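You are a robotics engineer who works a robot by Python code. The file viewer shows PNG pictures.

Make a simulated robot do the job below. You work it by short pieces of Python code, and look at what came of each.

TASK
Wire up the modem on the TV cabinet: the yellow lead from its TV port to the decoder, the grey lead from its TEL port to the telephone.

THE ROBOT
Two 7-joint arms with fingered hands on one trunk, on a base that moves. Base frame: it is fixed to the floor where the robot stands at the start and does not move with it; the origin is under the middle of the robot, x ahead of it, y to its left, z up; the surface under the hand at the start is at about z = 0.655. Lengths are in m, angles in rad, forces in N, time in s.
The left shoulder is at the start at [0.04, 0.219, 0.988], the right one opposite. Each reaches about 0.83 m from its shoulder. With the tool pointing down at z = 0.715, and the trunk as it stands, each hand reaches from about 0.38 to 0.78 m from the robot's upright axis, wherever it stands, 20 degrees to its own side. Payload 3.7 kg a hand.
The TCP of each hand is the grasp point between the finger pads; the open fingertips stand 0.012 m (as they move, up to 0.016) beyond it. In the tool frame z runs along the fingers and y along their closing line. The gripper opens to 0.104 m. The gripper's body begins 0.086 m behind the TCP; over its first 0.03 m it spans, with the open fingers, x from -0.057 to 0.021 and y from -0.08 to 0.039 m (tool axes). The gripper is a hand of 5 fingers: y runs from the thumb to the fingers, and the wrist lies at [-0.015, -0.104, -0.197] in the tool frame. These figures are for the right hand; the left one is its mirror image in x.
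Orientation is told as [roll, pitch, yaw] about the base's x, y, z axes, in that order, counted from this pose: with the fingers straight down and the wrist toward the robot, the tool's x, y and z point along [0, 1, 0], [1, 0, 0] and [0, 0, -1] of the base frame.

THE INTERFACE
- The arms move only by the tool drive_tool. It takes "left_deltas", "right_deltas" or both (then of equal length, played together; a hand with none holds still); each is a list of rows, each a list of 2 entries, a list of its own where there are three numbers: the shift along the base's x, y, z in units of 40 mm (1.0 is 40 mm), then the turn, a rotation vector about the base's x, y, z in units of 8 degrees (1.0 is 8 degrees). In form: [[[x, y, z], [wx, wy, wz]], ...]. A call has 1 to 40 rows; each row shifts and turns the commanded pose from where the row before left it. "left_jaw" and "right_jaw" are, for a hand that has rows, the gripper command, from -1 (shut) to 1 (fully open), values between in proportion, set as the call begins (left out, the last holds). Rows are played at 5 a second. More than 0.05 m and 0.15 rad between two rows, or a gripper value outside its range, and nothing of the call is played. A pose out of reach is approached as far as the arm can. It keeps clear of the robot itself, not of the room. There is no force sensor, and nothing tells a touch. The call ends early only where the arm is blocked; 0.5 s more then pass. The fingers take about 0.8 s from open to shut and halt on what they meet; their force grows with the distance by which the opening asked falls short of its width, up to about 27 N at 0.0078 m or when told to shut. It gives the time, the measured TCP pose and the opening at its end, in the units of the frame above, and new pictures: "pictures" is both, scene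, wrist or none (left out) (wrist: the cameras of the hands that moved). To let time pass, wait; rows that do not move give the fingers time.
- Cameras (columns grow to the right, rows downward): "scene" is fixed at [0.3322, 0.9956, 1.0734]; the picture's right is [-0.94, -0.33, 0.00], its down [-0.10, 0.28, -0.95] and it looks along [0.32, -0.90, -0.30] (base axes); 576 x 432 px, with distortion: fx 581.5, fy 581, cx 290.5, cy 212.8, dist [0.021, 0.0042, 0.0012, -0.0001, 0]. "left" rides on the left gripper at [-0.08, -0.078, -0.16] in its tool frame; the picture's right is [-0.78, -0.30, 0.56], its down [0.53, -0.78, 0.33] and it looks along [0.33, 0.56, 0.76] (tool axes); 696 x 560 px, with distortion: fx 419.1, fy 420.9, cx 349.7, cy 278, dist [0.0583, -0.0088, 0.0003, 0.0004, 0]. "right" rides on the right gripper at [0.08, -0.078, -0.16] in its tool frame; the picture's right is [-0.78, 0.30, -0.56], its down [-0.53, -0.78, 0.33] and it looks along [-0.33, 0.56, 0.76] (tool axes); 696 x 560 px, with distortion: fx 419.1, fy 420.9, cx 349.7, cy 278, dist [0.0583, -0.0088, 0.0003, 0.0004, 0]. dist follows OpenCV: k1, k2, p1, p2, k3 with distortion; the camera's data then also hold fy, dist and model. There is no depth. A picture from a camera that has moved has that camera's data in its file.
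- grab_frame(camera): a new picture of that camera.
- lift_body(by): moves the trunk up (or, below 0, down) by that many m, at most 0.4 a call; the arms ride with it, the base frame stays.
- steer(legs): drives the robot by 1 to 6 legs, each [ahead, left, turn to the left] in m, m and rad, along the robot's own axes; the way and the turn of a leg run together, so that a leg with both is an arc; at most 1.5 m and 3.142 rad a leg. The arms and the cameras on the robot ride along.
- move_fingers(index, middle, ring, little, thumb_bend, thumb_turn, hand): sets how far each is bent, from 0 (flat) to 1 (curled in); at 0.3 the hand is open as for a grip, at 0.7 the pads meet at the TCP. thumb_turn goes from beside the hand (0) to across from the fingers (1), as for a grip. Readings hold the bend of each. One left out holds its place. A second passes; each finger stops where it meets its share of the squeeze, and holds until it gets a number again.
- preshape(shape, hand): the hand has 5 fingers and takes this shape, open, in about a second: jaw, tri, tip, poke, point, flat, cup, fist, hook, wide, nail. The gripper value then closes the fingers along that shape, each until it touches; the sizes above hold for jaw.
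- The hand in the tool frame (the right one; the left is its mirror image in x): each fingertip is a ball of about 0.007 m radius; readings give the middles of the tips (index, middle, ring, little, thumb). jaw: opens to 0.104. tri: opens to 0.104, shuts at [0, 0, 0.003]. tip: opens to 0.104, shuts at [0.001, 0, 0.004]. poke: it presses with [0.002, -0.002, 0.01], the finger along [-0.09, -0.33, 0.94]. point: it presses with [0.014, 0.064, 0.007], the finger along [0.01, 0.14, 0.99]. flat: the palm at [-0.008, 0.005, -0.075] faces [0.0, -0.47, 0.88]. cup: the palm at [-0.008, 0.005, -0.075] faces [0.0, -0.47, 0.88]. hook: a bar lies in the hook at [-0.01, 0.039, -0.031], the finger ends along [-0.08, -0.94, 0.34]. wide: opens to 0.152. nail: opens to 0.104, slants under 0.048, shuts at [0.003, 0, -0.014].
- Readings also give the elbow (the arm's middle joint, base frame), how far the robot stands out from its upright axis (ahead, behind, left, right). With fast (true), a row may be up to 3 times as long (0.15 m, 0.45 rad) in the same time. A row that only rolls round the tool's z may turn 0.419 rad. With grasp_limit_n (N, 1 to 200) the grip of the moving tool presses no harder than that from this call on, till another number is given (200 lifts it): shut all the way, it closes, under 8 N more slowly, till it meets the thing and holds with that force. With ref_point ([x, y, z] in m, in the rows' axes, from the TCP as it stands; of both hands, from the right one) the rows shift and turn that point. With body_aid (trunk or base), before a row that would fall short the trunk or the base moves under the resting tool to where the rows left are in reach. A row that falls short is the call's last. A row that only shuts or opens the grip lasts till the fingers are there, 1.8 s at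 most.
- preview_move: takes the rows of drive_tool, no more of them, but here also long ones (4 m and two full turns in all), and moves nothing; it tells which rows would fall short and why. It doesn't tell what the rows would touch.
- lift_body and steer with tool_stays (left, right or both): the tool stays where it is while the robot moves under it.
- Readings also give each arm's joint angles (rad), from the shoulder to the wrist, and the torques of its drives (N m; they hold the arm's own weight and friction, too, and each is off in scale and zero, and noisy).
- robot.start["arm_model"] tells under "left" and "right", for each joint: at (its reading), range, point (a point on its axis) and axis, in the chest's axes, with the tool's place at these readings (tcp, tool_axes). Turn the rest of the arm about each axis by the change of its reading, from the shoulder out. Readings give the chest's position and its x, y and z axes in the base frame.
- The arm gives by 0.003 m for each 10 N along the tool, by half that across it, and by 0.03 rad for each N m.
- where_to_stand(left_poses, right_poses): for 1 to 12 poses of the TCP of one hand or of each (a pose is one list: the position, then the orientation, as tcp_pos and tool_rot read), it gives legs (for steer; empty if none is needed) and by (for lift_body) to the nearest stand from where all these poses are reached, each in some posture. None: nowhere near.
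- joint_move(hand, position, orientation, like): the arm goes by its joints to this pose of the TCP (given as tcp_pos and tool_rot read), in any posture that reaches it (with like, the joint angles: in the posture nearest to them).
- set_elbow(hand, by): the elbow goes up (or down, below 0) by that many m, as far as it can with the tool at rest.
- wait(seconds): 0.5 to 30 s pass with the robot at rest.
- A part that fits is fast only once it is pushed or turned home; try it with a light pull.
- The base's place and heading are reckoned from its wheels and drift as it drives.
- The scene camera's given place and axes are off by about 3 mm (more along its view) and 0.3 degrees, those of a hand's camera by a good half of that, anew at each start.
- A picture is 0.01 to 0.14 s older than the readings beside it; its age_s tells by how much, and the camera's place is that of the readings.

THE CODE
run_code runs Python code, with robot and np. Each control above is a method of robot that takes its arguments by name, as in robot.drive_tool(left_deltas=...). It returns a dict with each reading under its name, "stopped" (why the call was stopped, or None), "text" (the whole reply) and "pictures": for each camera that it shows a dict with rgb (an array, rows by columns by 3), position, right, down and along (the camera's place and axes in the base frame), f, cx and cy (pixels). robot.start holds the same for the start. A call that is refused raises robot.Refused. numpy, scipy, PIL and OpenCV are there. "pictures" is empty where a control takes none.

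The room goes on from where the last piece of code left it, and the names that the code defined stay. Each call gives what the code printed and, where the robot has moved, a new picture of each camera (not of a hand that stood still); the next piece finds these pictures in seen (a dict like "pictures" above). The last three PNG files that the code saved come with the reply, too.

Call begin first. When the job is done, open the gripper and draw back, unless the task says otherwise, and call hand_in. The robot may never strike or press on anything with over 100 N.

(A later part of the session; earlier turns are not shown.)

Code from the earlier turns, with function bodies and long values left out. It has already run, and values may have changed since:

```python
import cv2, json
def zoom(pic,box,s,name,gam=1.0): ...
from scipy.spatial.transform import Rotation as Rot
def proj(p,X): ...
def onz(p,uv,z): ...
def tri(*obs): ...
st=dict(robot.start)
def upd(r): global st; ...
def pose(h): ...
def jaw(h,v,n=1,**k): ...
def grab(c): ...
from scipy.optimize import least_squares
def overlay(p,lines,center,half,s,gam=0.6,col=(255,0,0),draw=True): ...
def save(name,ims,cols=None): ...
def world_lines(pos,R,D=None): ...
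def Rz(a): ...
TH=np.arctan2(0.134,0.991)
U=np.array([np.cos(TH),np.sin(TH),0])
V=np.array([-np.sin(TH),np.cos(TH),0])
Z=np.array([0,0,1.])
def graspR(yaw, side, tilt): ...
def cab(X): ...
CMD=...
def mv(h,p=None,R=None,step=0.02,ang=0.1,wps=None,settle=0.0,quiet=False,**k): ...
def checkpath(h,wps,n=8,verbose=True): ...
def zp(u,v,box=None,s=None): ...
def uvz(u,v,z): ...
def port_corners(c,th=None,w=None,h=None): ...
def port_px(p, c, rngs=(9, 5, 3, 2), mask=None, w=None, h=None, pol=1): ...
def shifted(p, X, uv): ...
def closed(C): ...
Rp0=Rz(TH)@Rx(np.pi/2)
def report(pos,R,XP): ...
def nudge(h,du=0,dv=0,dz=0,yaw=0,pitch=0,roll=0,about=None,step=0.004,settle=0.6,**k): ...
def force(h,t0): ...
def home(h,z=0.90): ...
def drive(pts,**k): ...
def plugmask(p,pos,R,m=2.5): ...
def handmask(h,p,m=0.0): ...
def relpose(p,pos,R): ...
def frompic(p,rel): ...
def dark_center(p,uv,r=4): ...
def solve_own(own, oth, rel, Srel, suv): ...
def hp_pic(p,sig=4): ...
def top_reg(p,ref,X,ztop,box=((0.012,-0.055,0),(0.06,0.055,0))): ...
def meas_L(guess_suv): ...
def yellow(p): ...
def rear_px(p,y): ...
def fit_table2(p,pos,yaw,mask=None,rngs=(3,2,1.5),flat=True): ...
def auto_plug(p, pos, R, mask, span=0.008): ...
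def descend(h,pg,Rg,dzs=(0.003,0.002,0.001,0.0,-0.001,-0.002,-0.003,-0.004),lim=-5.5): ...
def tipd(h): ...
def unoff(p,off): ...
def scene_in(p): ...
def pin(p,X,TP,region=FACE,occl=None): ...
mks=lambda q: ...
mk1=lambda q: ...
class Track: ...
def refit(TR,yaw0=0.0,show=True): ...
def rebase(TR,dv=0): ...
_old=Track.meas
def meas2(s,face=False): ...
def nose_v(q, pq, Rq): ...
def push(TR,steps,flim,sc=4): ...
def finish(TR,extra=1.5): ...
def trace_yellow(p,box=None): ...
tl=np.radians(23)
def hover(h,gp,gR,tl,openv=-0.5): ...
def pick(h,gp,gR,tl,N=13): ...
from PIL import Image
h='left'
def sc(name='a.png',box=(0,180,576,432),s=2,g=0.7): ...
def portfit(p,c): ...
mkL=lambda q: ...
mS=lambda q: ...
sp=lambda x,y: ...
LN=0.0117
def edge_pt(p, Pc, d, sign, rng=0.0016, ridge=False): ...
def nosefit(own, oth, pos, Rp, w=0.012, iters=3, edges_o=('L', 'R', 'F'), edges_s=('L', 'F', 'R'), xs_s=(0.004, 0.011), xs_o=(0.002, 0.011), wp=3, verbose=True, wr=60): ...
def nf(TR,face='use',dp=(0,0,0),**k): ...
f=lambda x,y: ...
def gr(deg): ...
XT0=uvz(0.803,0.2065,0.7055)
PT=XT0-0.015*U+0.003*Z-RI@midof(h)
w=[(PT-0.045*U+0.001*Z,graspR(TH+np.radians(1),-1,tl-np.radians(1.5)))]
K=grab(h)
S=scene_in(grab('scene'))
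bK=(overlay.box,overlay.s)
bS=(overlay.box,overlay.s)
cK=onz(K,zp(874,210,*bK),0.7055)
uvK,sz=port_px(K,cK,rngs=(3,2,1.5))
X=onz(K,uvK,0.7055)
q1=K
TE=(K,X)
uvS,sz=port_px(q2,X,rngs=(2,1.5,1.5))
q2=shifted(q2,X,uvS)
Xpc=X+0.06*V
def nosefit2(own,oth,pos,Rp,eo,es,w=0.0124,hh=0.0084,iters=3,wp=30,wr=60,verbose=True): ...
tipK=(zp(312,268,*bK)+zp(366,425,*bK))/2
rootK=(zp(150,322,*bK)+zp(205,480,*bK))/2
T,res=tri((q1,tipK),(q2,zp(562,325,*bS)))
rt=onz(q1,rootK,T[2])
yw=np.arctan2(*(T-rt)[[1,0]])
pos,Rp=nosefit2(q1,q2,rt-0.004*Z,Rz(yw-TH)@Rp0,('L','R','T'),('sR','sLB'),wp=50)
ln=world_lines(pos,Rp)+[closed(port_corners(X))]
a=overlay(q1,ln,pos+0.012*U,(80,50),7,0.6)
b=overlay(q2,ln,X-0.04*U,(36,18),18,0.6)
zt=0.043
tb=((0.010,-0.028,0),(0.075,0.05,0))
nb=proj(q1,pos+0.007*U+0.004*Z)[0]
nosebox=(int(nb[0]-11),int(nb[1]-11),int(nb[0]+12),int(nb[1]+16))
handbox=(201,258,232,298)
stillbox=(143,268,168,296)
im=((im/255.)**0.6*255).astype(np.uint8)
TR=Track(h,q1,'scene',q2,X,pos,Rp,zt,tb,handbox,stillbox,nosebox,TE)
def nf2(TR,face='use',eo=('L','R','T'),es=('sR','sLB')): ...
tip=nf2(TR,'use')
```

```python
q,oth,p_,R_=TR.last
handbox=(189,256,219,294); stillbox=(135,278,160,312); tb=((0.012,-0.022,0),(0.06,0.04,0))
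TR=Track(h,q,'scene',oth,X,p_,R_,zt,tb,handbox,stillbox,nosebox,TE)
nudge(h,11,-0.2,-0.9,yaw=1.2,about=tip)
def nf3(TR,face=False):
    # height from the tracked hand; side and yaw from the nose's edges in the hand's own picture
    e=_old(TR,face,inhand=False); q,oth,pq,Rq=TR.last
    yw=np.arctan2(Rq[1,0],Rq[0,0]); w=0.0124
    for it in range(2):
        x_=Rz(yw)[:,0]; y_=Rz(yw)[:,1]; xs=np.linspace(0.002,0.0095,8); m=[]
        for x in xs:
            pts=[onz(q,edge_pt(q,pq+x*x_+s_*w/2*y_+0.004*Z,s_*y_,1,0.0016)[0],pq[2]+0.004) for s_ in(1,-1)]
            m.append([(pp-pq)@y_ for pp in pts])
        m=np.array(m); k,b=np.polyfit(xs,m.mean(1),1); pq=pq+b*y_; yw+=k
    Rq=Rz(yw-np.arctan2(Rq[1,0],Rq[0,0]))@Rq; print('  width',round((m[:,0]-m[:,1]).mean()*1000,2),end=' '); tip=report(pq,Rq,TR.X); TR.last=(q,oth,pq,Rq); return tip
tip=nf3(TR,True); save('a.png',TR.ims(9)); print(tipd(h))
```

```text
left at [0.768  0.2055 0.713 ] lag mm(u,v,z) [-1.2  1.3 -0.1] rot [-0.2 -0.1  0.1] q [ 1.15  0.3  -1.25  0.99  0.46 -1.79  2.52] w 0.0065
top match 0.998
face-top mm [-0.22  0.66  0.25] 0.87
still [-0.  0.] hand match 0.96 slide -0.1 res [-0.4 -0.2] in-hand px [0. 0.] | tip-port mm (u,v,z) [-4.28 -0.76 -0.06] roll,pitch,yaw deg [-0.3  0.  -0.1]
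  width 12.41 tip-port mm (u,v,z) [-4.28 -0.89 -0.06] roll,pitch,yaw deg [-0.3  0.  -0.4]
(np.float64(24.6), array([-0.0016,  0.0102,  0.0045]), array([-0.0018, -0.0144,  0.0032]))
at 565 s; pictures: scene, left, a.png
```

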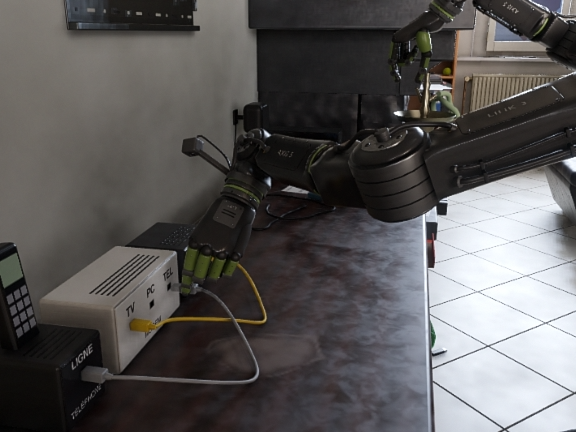

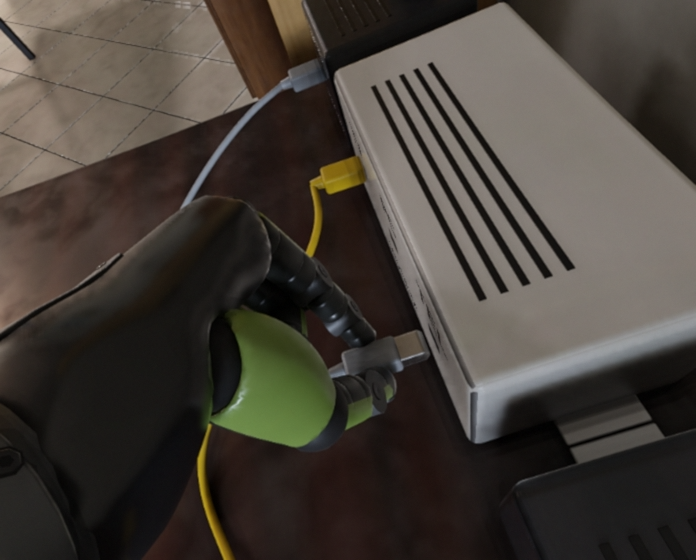

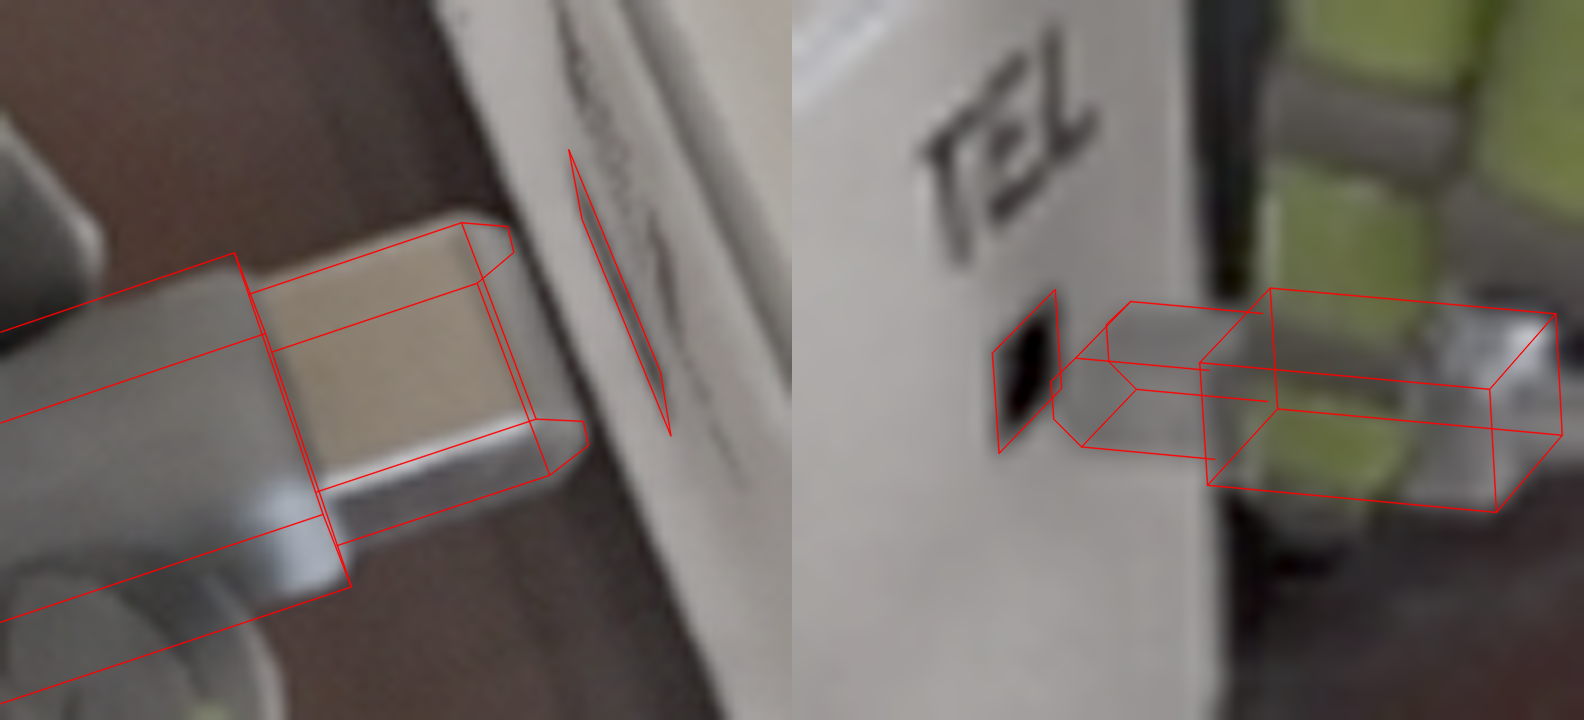

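```python
rebase(TR); t0=np.array(st[h+'_joint torques'])
nudge(h,2.5,0.6,0)
tip=nf3(TR,False); save('a.png',TR.ims(9)); print(tipd(h),force(h,t0))
```

```text
left at [0.7707 0.2067 0.7143] lag mm(u,v,z) [-0.9  1.8  1.2] rot [-0.2 -0.1  0.1] q [ 1.16  0.29 -1.25  0.97  0.46 -1.78  2.51] w 0.0065
top match 0.997
still [-0.  0.] hand match 0.96 slide -0.4 res [-0.4 -0.2] in-hand px [0. 0.] | tip-port mm (u,v,z) [-1.81 -0.22 -0.03] roll,pitch,yaw deg [-0.3 -0.  -0.5]
  width 12.42 tip-port mm (u,v,z) [-1.81 -0.25 -0.03] roll,pitch,yaw deg [-0.3 -0.  -0.4]
(np.float64(24.6), array([-0.0016,  0.0102,  0.0045]), array([-0.0018, -0.0144,  0.0032])) [-0.1 -0.  -0. ]
at 566 s; pictures: scene, a.png
```

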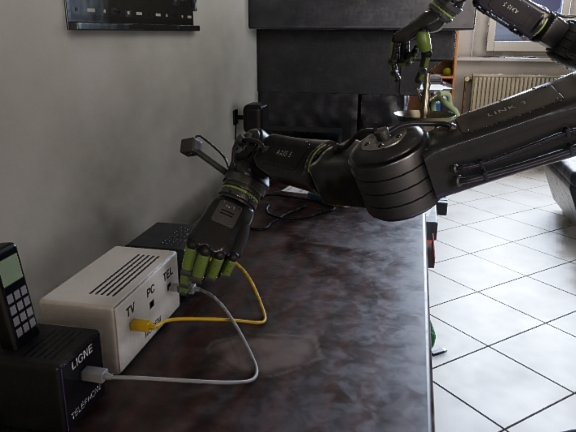

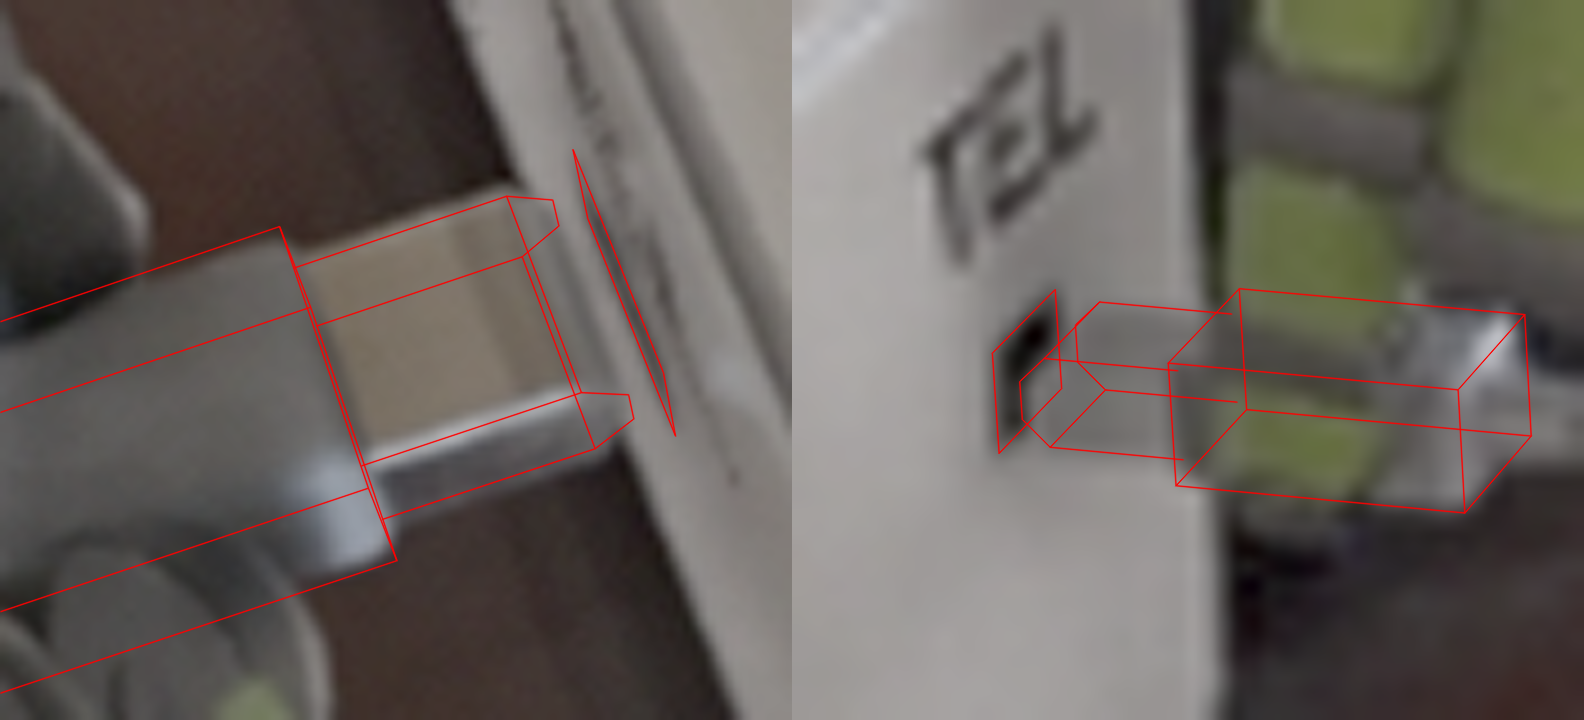

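```python
push(TR,[(2,0.1,0),(2,0,0),(2,0,0),(2,0,0),(2,0,0)],4.5,sc=4)
```

```text
top match 0.996
still [0. 0.] hand match 0.95 slide -1.0 res [-0.3 -0.1] in-hand px [0. 0.] | tip-port mm (u,v,z) [ 0.29  0.21 -0.08] roll,pitch,yaw deg [-0.3  0.  -0.5]
      F [-0.4 -0.5  1. ] (np.float64(24.6), array([-0.0016,  0.0102,  0.0045]), array([-0.0018, -0.0144,  0.0032]))
top match 0.998
still [0. 0.] hand match 0.93 slide -0.7 res [-0.5 -0.2] in-hand px [0. 0.] | tip-port mm (u,v,z) [ 2.81  0.06 -0.11] roll,pitch,yaw deg [-0.3 -0.  -0.5]
      F [ 0.7 -0.  -0.2] (np.float64(25.6), array([-0.0016,  0.0102,  0.0045]), array([-0.0005, -0.0153,  0.0028]))
top match 0.997
still [0. 0.] hand match 0.88 slide -0.7 res [-0.9 -0.3] in-hand px [0. 0.] | tip-port mm (u,v,z) [4.22 0.47 0.2 ] roll,pitch,yaw deg [-0.4 -0.1 -0.4]
      F [ 0.9 -0.3  0.8] (np.float64(23.8), array([-0.0019,  0.0099,  0.0047]), array([-0.0016, -0.0138,  0.0031]))
top match 0.993
still [0. 0.] hand match 0.84 slide -1.4 res [-1.2 -0.4] in-hand px [0. 0.] | tip-port mm (u,v,z) [ 6.02 -0.13  0.38] roll,pitch,yaw deg [-0.4  0.  -0.4]
      F [ 2.2 -0.3  0.6] (np.float64(23.6), array([-0.0019,  0.0099,  0.0047]), array([ 0.    , -0.0136,  0.0032]))
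top match 0.997
still [0.  0.1] hand match 0.79 slide -0.8 res [-1.2 -0.5] in-hand px [0. 0.] | tip-port mm (u,v,z) [7.37 0.25 0.45] roll,pitch,yaw deg [-0.3  0.  -0.6]
      F [ 3.8 -0.5  0.9] (np.float64(24.3), array([-0.0015,  0.0107,  0.0034]), array([ 0.    , -0.0136,  0.0032]))
at 572 s; pictures: scene, left, a.png
```

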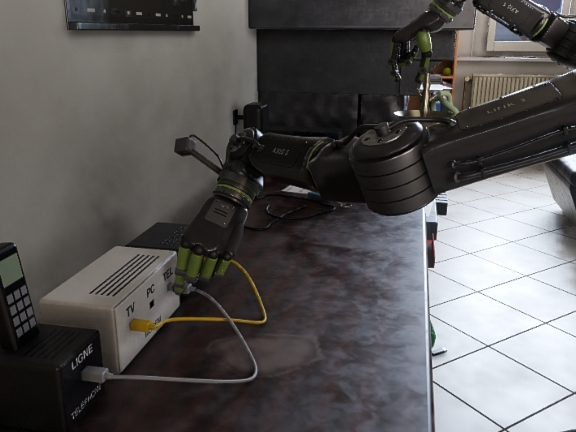

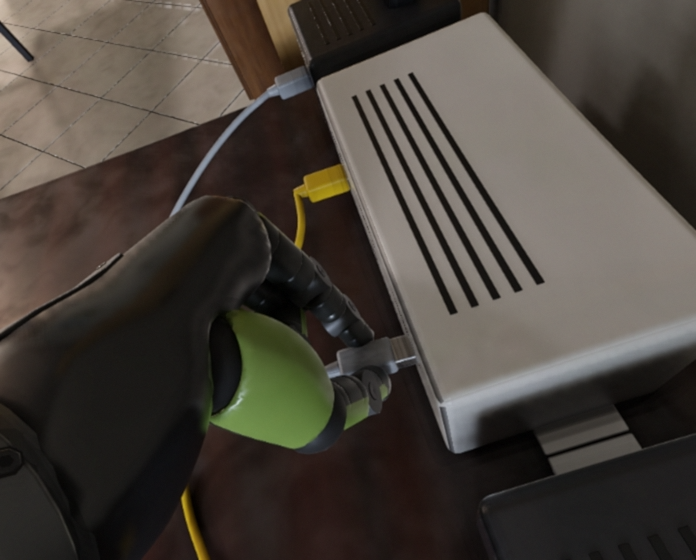

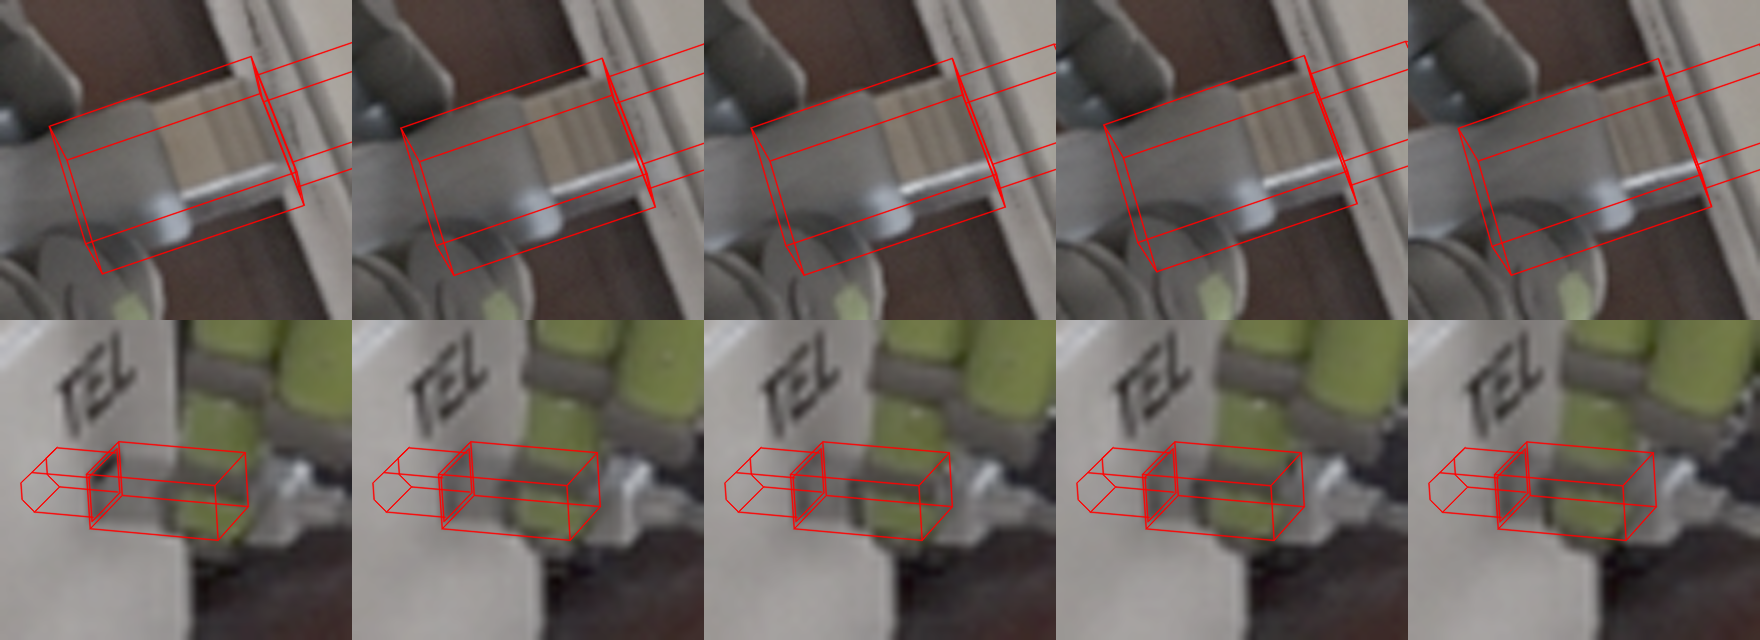

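```python
push(TR,[(1.5,0,-0.2),(1.5,0,0)],5.5,sc=4)
jaw(h,-1,n=4,grasp_limit_n=19); print(tipd(h),force(h,t0))
push(TR,[(1.5,0,0),(1.5,0,0),(1.5,0,0),(1.5,0,0)],9.5,sc=4)
```

```text
top match 0.998
still [0.  0.1] hand match 0.78 slide 0.2 res [-1.  -0.4] in-hand px [0. 0.] | tip-port mm (u,v,z) [9.52 0.23 0.35] roll,pitch,yaw deg [-0.2  0.2 -0.5]
      F [ 4.1 -0.8  1.3] (np.float64(24.3), array([-0.0015,  0.0107,  0.0034]), array([ 0.    , -0.0136,  0.0032]))
top match 0.996
still [-0.  0.] hand match 0.78 slide 0.2 res [-1.3 -0.5] in-hand px [0. 0.] | tip-port mm (u,v,z) [10.24  0.21  0.48] roll,pitch,yaw deg [-0.2  0.2 -0.4]
      F [ 5.4 -0.8  1.3] (np.float64(24.3), array([-0.0015,  0.0107,  0.0034]), array([ 0.    , -0.0136,  0.0032]))
(np.float64(23.4), array([-0.0013,  0.0102,  0.0044]), array([ 0.0003, -0.0131,  0.0026])) [ 5.4 -0.7  1.7]
top match 0.997
still [-0.   0.1] hand match 0.77 slide -0.1 res [-1.2 -0.4] in-hand px [0. 0.] | tip-port mm (u,v,z) [10.43  0.03  0.31] roll,pitch,yaw deg [-0.2  0.2 -0.5]
      F [ 6.2 -0.1  1.5] (np.float64(23.4), array([-0.0013,  0.0102,  0.0044]), array([ 0.0003, -0.0131,  0.0026]))
top match 0.998
still [-0.   0.1] hand match 0.76 slide -0.9 res [-1.1 -0.4] in-hand px [0. 0.] | tip-port mm (u,v,z) [11.5   0.13  0.29] roll,pitch,yaw deg [-0.2  0.2 -0.5]
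      F [ 8.6 -0.5  1.6] (np.float64(23.4), array([-0.0013,  0.0102,  0.0044]), array([ 0.0003, -0.0131,  0.0026]))
top match 0.998
still [0.  0.1] hand match 0.75 slide -0.3 res [-1.3 -0.5] in-hand px [0. 0.] | tip-port mm (u,v,z) [12.26 -0.16 -0.29] roll,pitch,yaw deg [-0.2  0.3 -0.4]
      F [ 9.5 -0.6  0.9] (np.float64(23.4), array([-0.0013,  0.0102,  0.0044]), array([ 0.0003, -0.0131,  0.0026]))
top match 0.997
still [-0.   0.1] hand match 0.72 slide -0.2 res [-1.7 -0.6] in-hand px [0. 0.] | tip-port mm (u,v,z) [12.93 -0.12  0.16] roll,pitch,yaw deg [-0.2  0.4 -0.5]
      F [11.4 -0.5  1.6] (np.float64(23.4), array([-0.0013,  0.0102,  0.0044]), array([ 0.0003, -0.0131,  0.0026]))
at 579 s; pictures: scene, left, a.png
```

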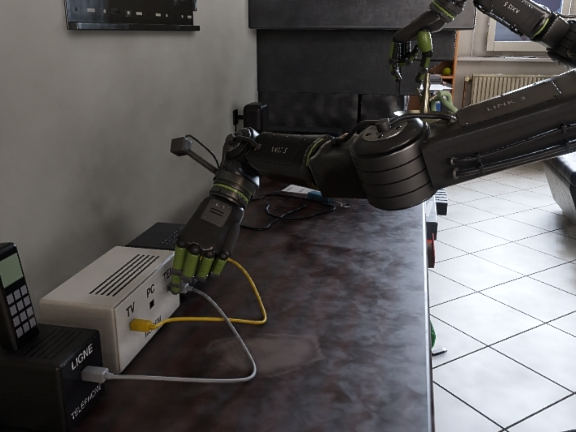

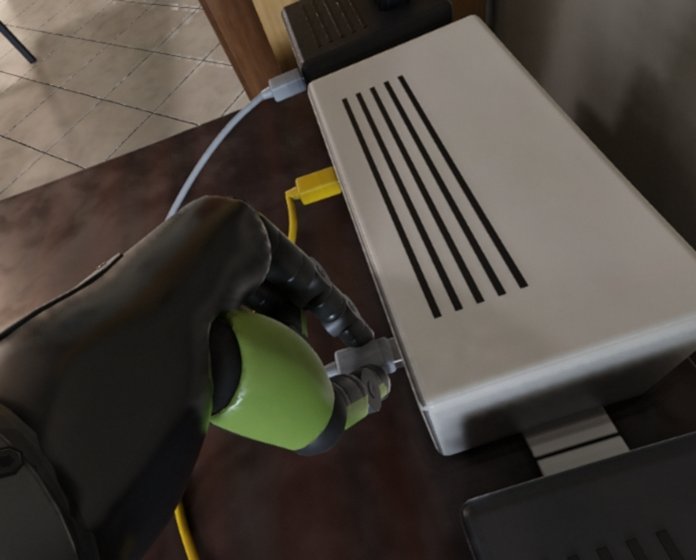

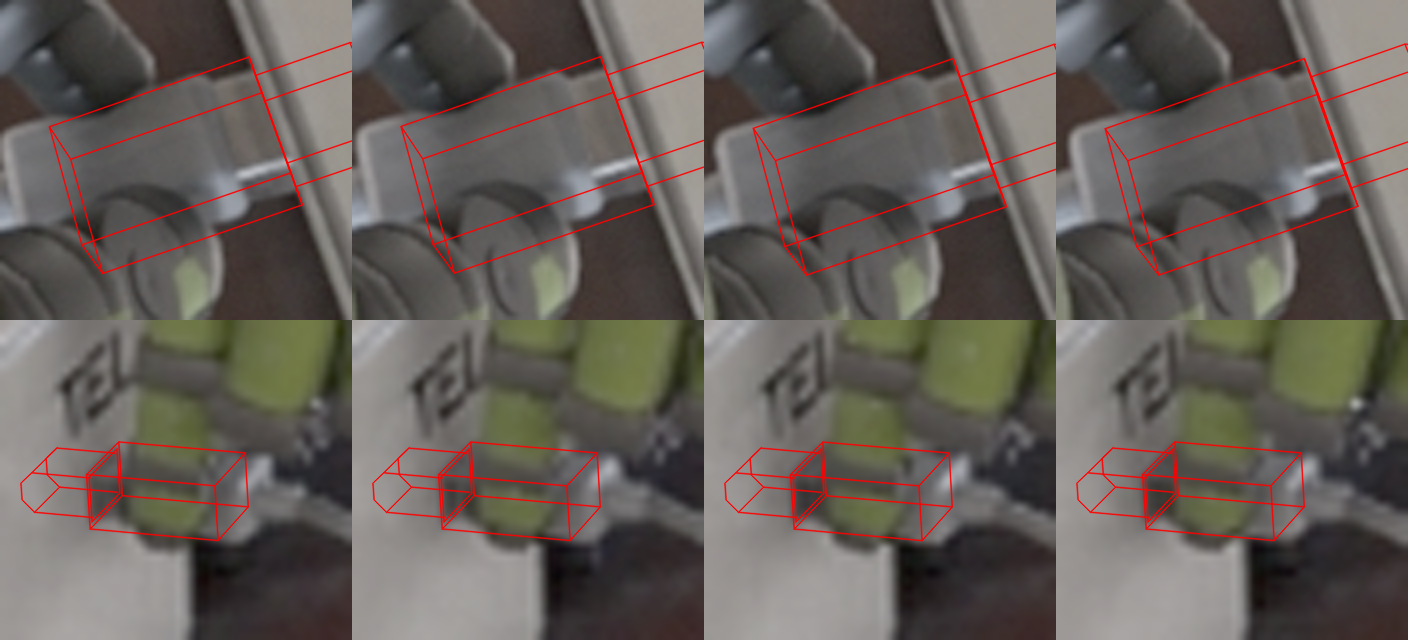

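```python
push(TR,[(0.8,0.1,-0.6),(1,0,-0.2),(1,0,0)],13.5,sc=5)
```

```text
top match 0.996
still [0. 0.] hand match 0.71 slide -0.8 res [-1.3 -0.4] in-hand px [0. 0.] | tip-port mm (u,v,z) [15.82 -0.48 -0.04] roll,pitch,yaw deg [-0.3  0.2 -0.5]
      F [7.6 0.  1. ] (np.float64(21.9), array([-0.0008,  0.0093,  0.0037]), array([-0.0009, -0.0126,  0.0025]))
top match 0.997
still [0. 0.] hand match 0.71 slide -0.6 res [-0.8 -0.3] in-hand px [0. 0.] | tip-port mm (u,v,z) [15.87 -0.53 -0.32] roll,pitch,yaw deg [-0.3  0.2 -0.5]
      F [7.6 0.1 1.1] (np.float64(21.9), array([-0.0008,  0.0093,  0.0037]), array([-0.0009, -0.0126,  0.0025]))
top match 0.997
still [0. 0.] hand match 0.7 slide -0.6 res [-0.9 -0.3] in-hand px [0. 0.] | tip-port mm (u,v,z) [16.   -0.69 -0.48] roll,pitch,yaw deg [-0.3  0.2 -0.5]
      F [8.6 0.5 0.1] (np.float64(21.9), array([-0.0008,  0.0093,  0.0037]), array([-0.0009, -0.0126,  0.0025]))
at 582 s; pictures: scene, a.png
```

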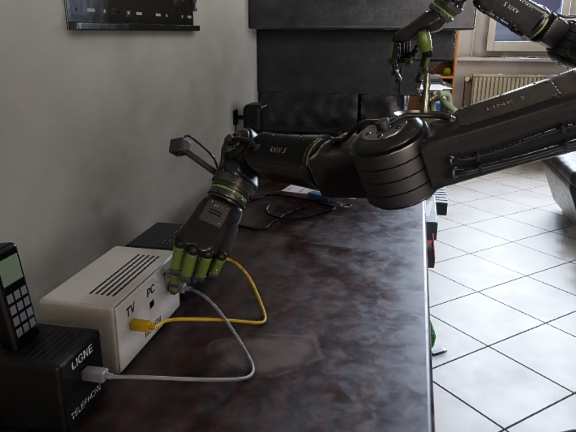

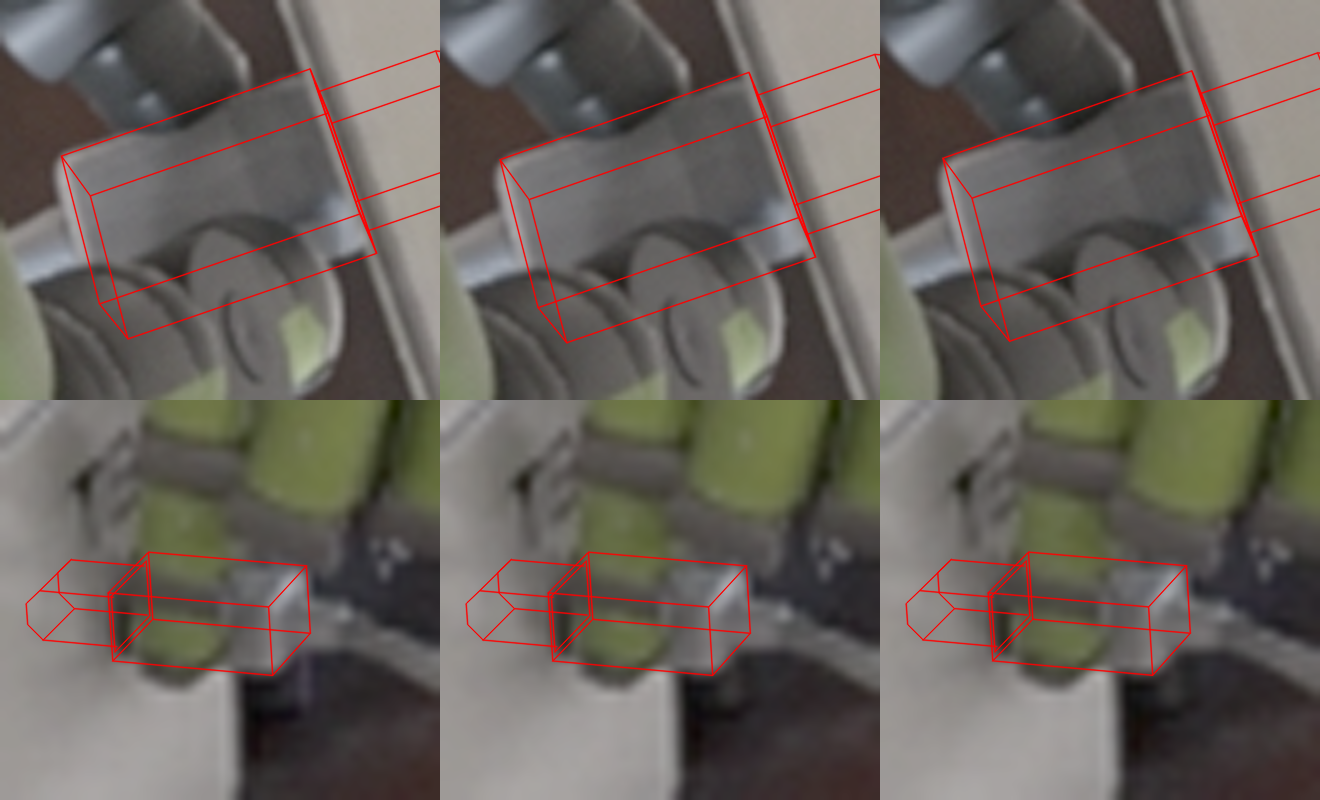

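```python
finish(TR,extra=2.5)
a,A=CMD[h]
mv(h,wps=[(a+0.03*Z-0.004*U,A),(a+0.06*Z-0.045*U,Rz(np.radians(-6))@A)],step=0.008,settle=0.8)
K=grab(h); S=scene_in(grab('scene')); S.update({k:q2[k] for k in('position','right','down','along')})
k1=top_reg(K,q1,X,zt,tb)
ln=world_lines(X,Rp0)
save('b.png',[overlay(k1,ln,X-0.012*U,(44,40),8,0.6),overlay(S,ln,X-0.012*U,(22,20),16,0.6),overlay(k1,[],X-0.012*U,(44,40),8,0.6),overlay(S,[],X-0.012*U,(22,20),16,0.6)],2)
```

```text
F [13.   0.1  1.1]
top match 0.994
still [-0.  0.] hand match 0.68 slide -0.3 res [-1.4 -0.4] in-hand px [0. 0.] | tip-port mm (u,v,z) [16.89 -0.8  -0.05] roll,pitch,yaw deg [ 0.   0.5 -0.5]
   F [8.2 0.3 0.2]
   F [ 2.3 -0.3  0.8]
   F [-2.2  0.8 -2. ]
   F [-3.9  0.4 -1.3]
top match 0.989
still [0. 0.] hand match 0.75 slide -2.0 res [-0.3 -0.1] in-hand px [0. 0.] | tip-port mm (u,v,z) [13.86 -0.75 -0.54] roll,pitch,yaw deg [-0.1 -0.  -0.6]
   F [ 1.8 -0.2 -0.1]
top match 0.995
still [-0.  0.] hand match 0.59 slide -1.2 res [-0.5 -0.2] in-hand px [0. 0.] | tip-port mm (u,v,z) [15.92 -0.41 -1.06] roll,pitch,yaw deg [-0.2 -0.  -0.5]
left at [0.7438 0.2072 0.7725] lag mm(u,v,z) [-0.2  2.2  0.4] rot [0.2 0.2 0.2] q [ 1.2   0.43 -1.24  1.32  0.51 -1.94  2.48] w 0.0309
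top match 0.976
at 595 s; pictures: scene, left, a.png, b.png
```

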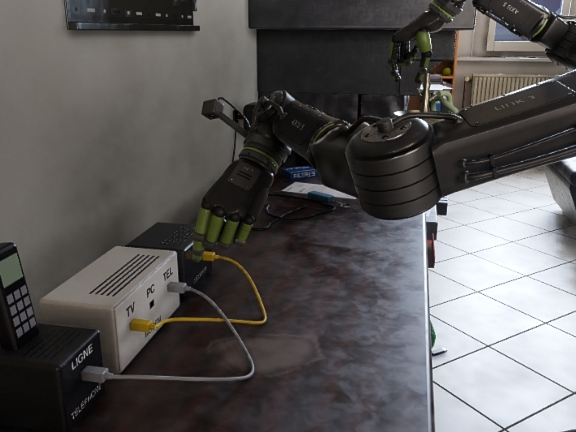

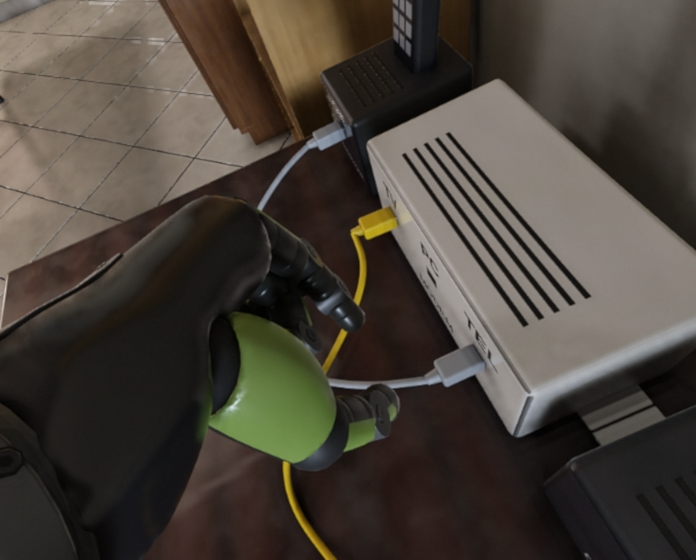

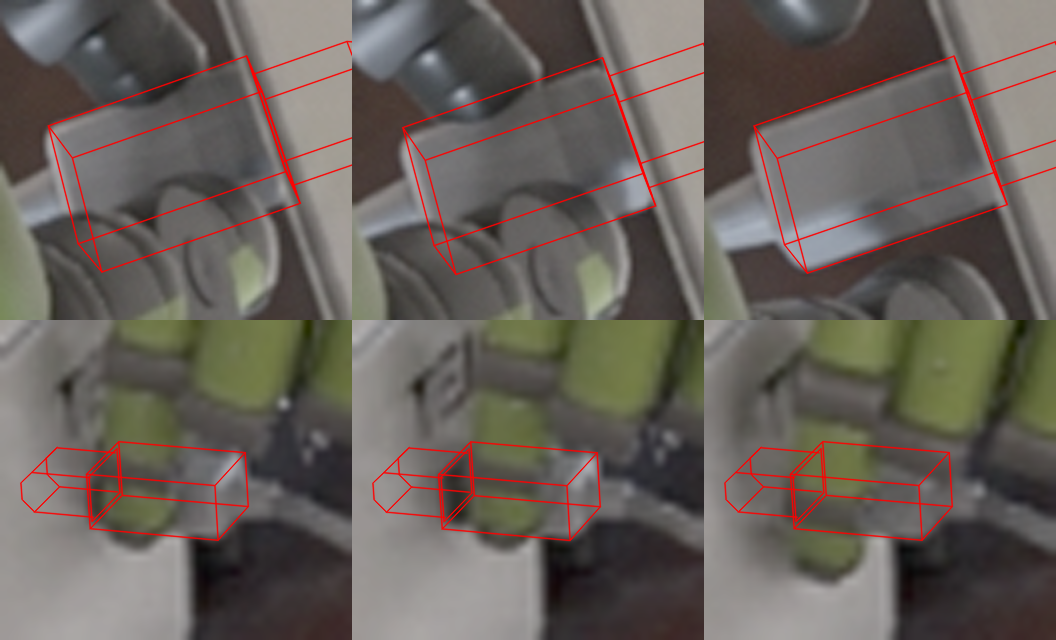

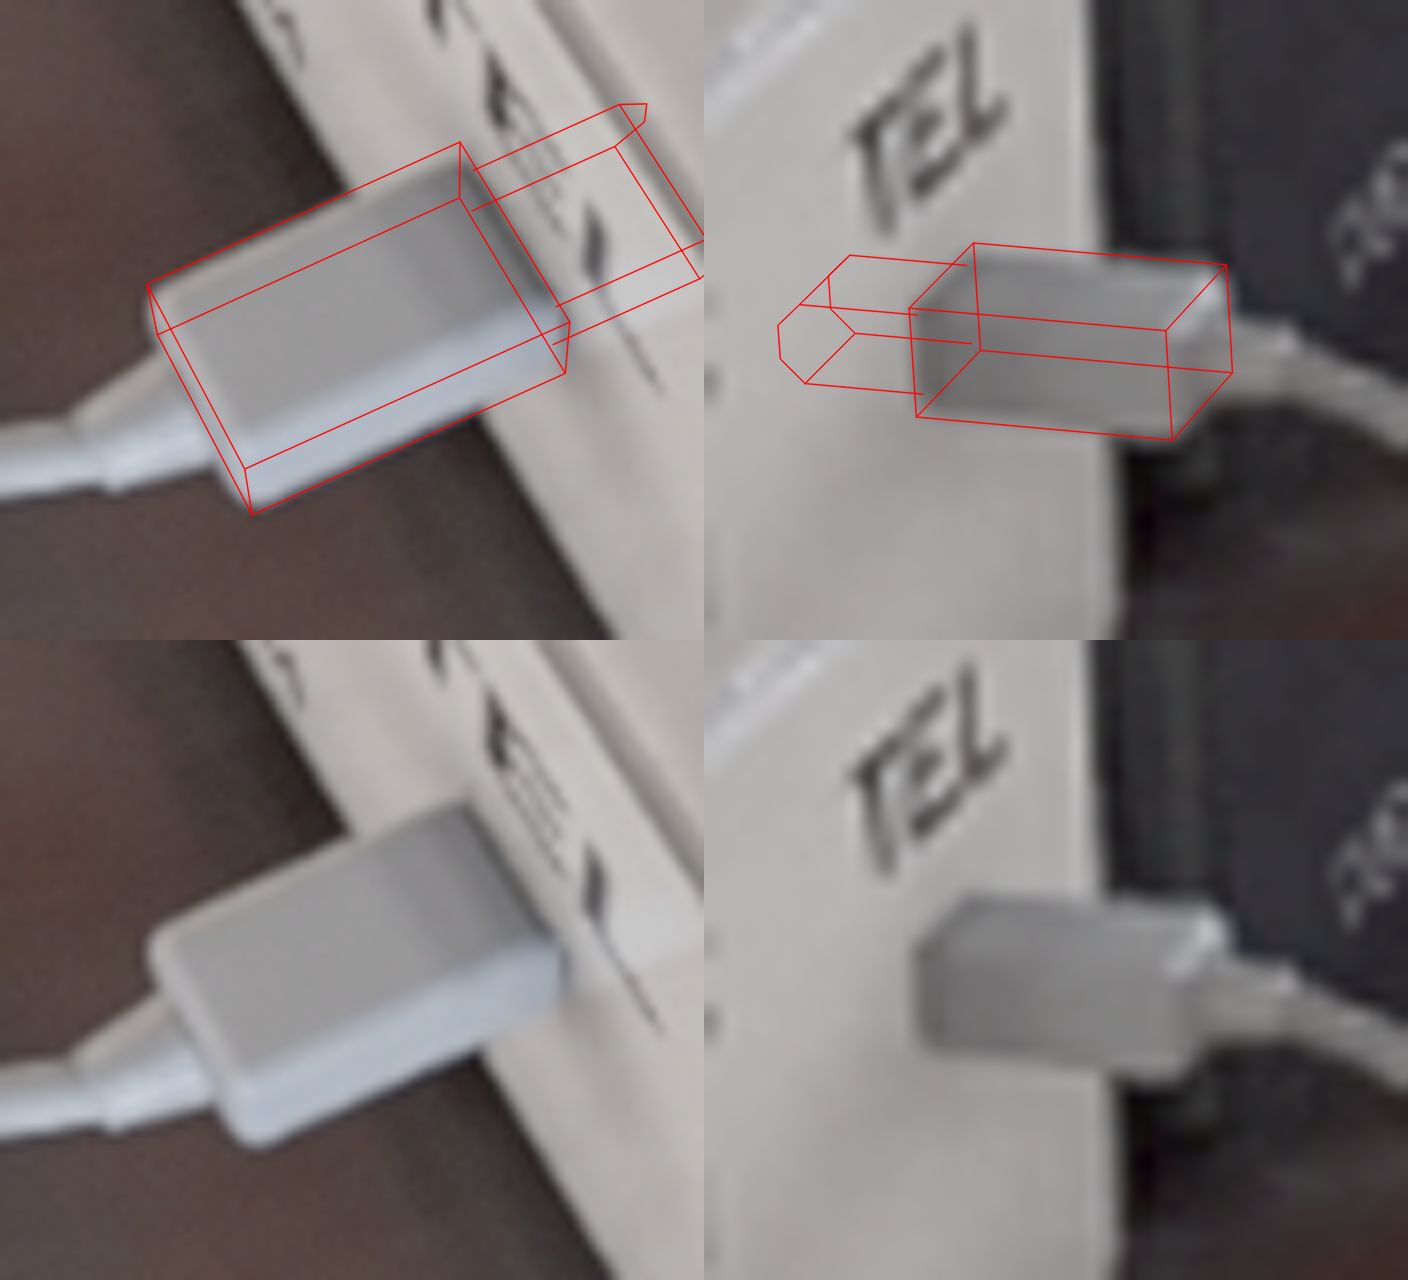

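```python
wps=[(uvz(0.69,0.20,0.81),gr(-30))]
ok,me,mo=checkpath(h,wps)
mv(h,wps=wps,step=0.015,ang=0.08,settle=0.6); KA=grab(h)
hp,hR=home(h,0.95); wps=[(uvz(0.60,0.22,0.88),gr(-75)),(hp,hR)]
ok,me,mo=checkpath(h,wps)
if ok:
    mv(h,wps=wps,step=0.02,ang=0.1,settle=0.5)
    jaw('left',1,n=5,grasp_limit_n=200); jaw('right',1,n=5,grasp_limit_n=200)
    drive([(-0.06,0.06,None)])
    upd(robot.wait(seconds=5))
S=grab('scene'); S0=robot.start['pictures']['scene']
save('a.png',[cv2.resize(((p['rgb']/255.)**0.7*255).astype(np.uint8),None,fx=1.6,fy=1.6,interpolation=cv2.INTER_CUBIC) for p in(S0,S)])
zoom(S,(50,225,290,425),5,'b.png',0.65); zoom(KA,(150,0,696,400),2,'c.png',0.7)
print(st['left_width'],st['right_width'],cab(pose('left')[0]),cab(pose('right')[0]))
```

```text
path env 0.055 other 0.328 ik 0.0000 [ 1.19  0.71 -1.25  1.84  0.56 -1.84  2.27] every row is in reach
left at [0.688  0.2033 0.8103] lag mm(u,v,z) [-2.   3.3  0.3] rot [-0.1  0.  -0. ] q [ 1.19  0.72 -1.24  1.86  0.57 -1.84  2.27] w 0.0309
path env 0.120 other 0.328 ik 0.0000 [ 1.51  1.03 -1.11  2.07  1.2  -1.59  0.95] every row is in reach
left at [0.607  0.2263 0.9488] lag mm(u,v,z) [-1.6  4.7 -1.2] rot [ 0.1 -0.1  0.1] q [ 1.5   1.05 -1.1   2.08  1.2  -1.59  0.95] w 0.0309
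base [-0.0639  0.0697  0.    ] -9.706007677957535 [-0.0719, 0.0606, 1.0372]
0.0918 0.0991 [0.4388 0.2295 0.9495] [ 0.3168 -0.3687  0.9786]
at 621 s; pictures: scene, right, left, a.png, b.png, c.png
```

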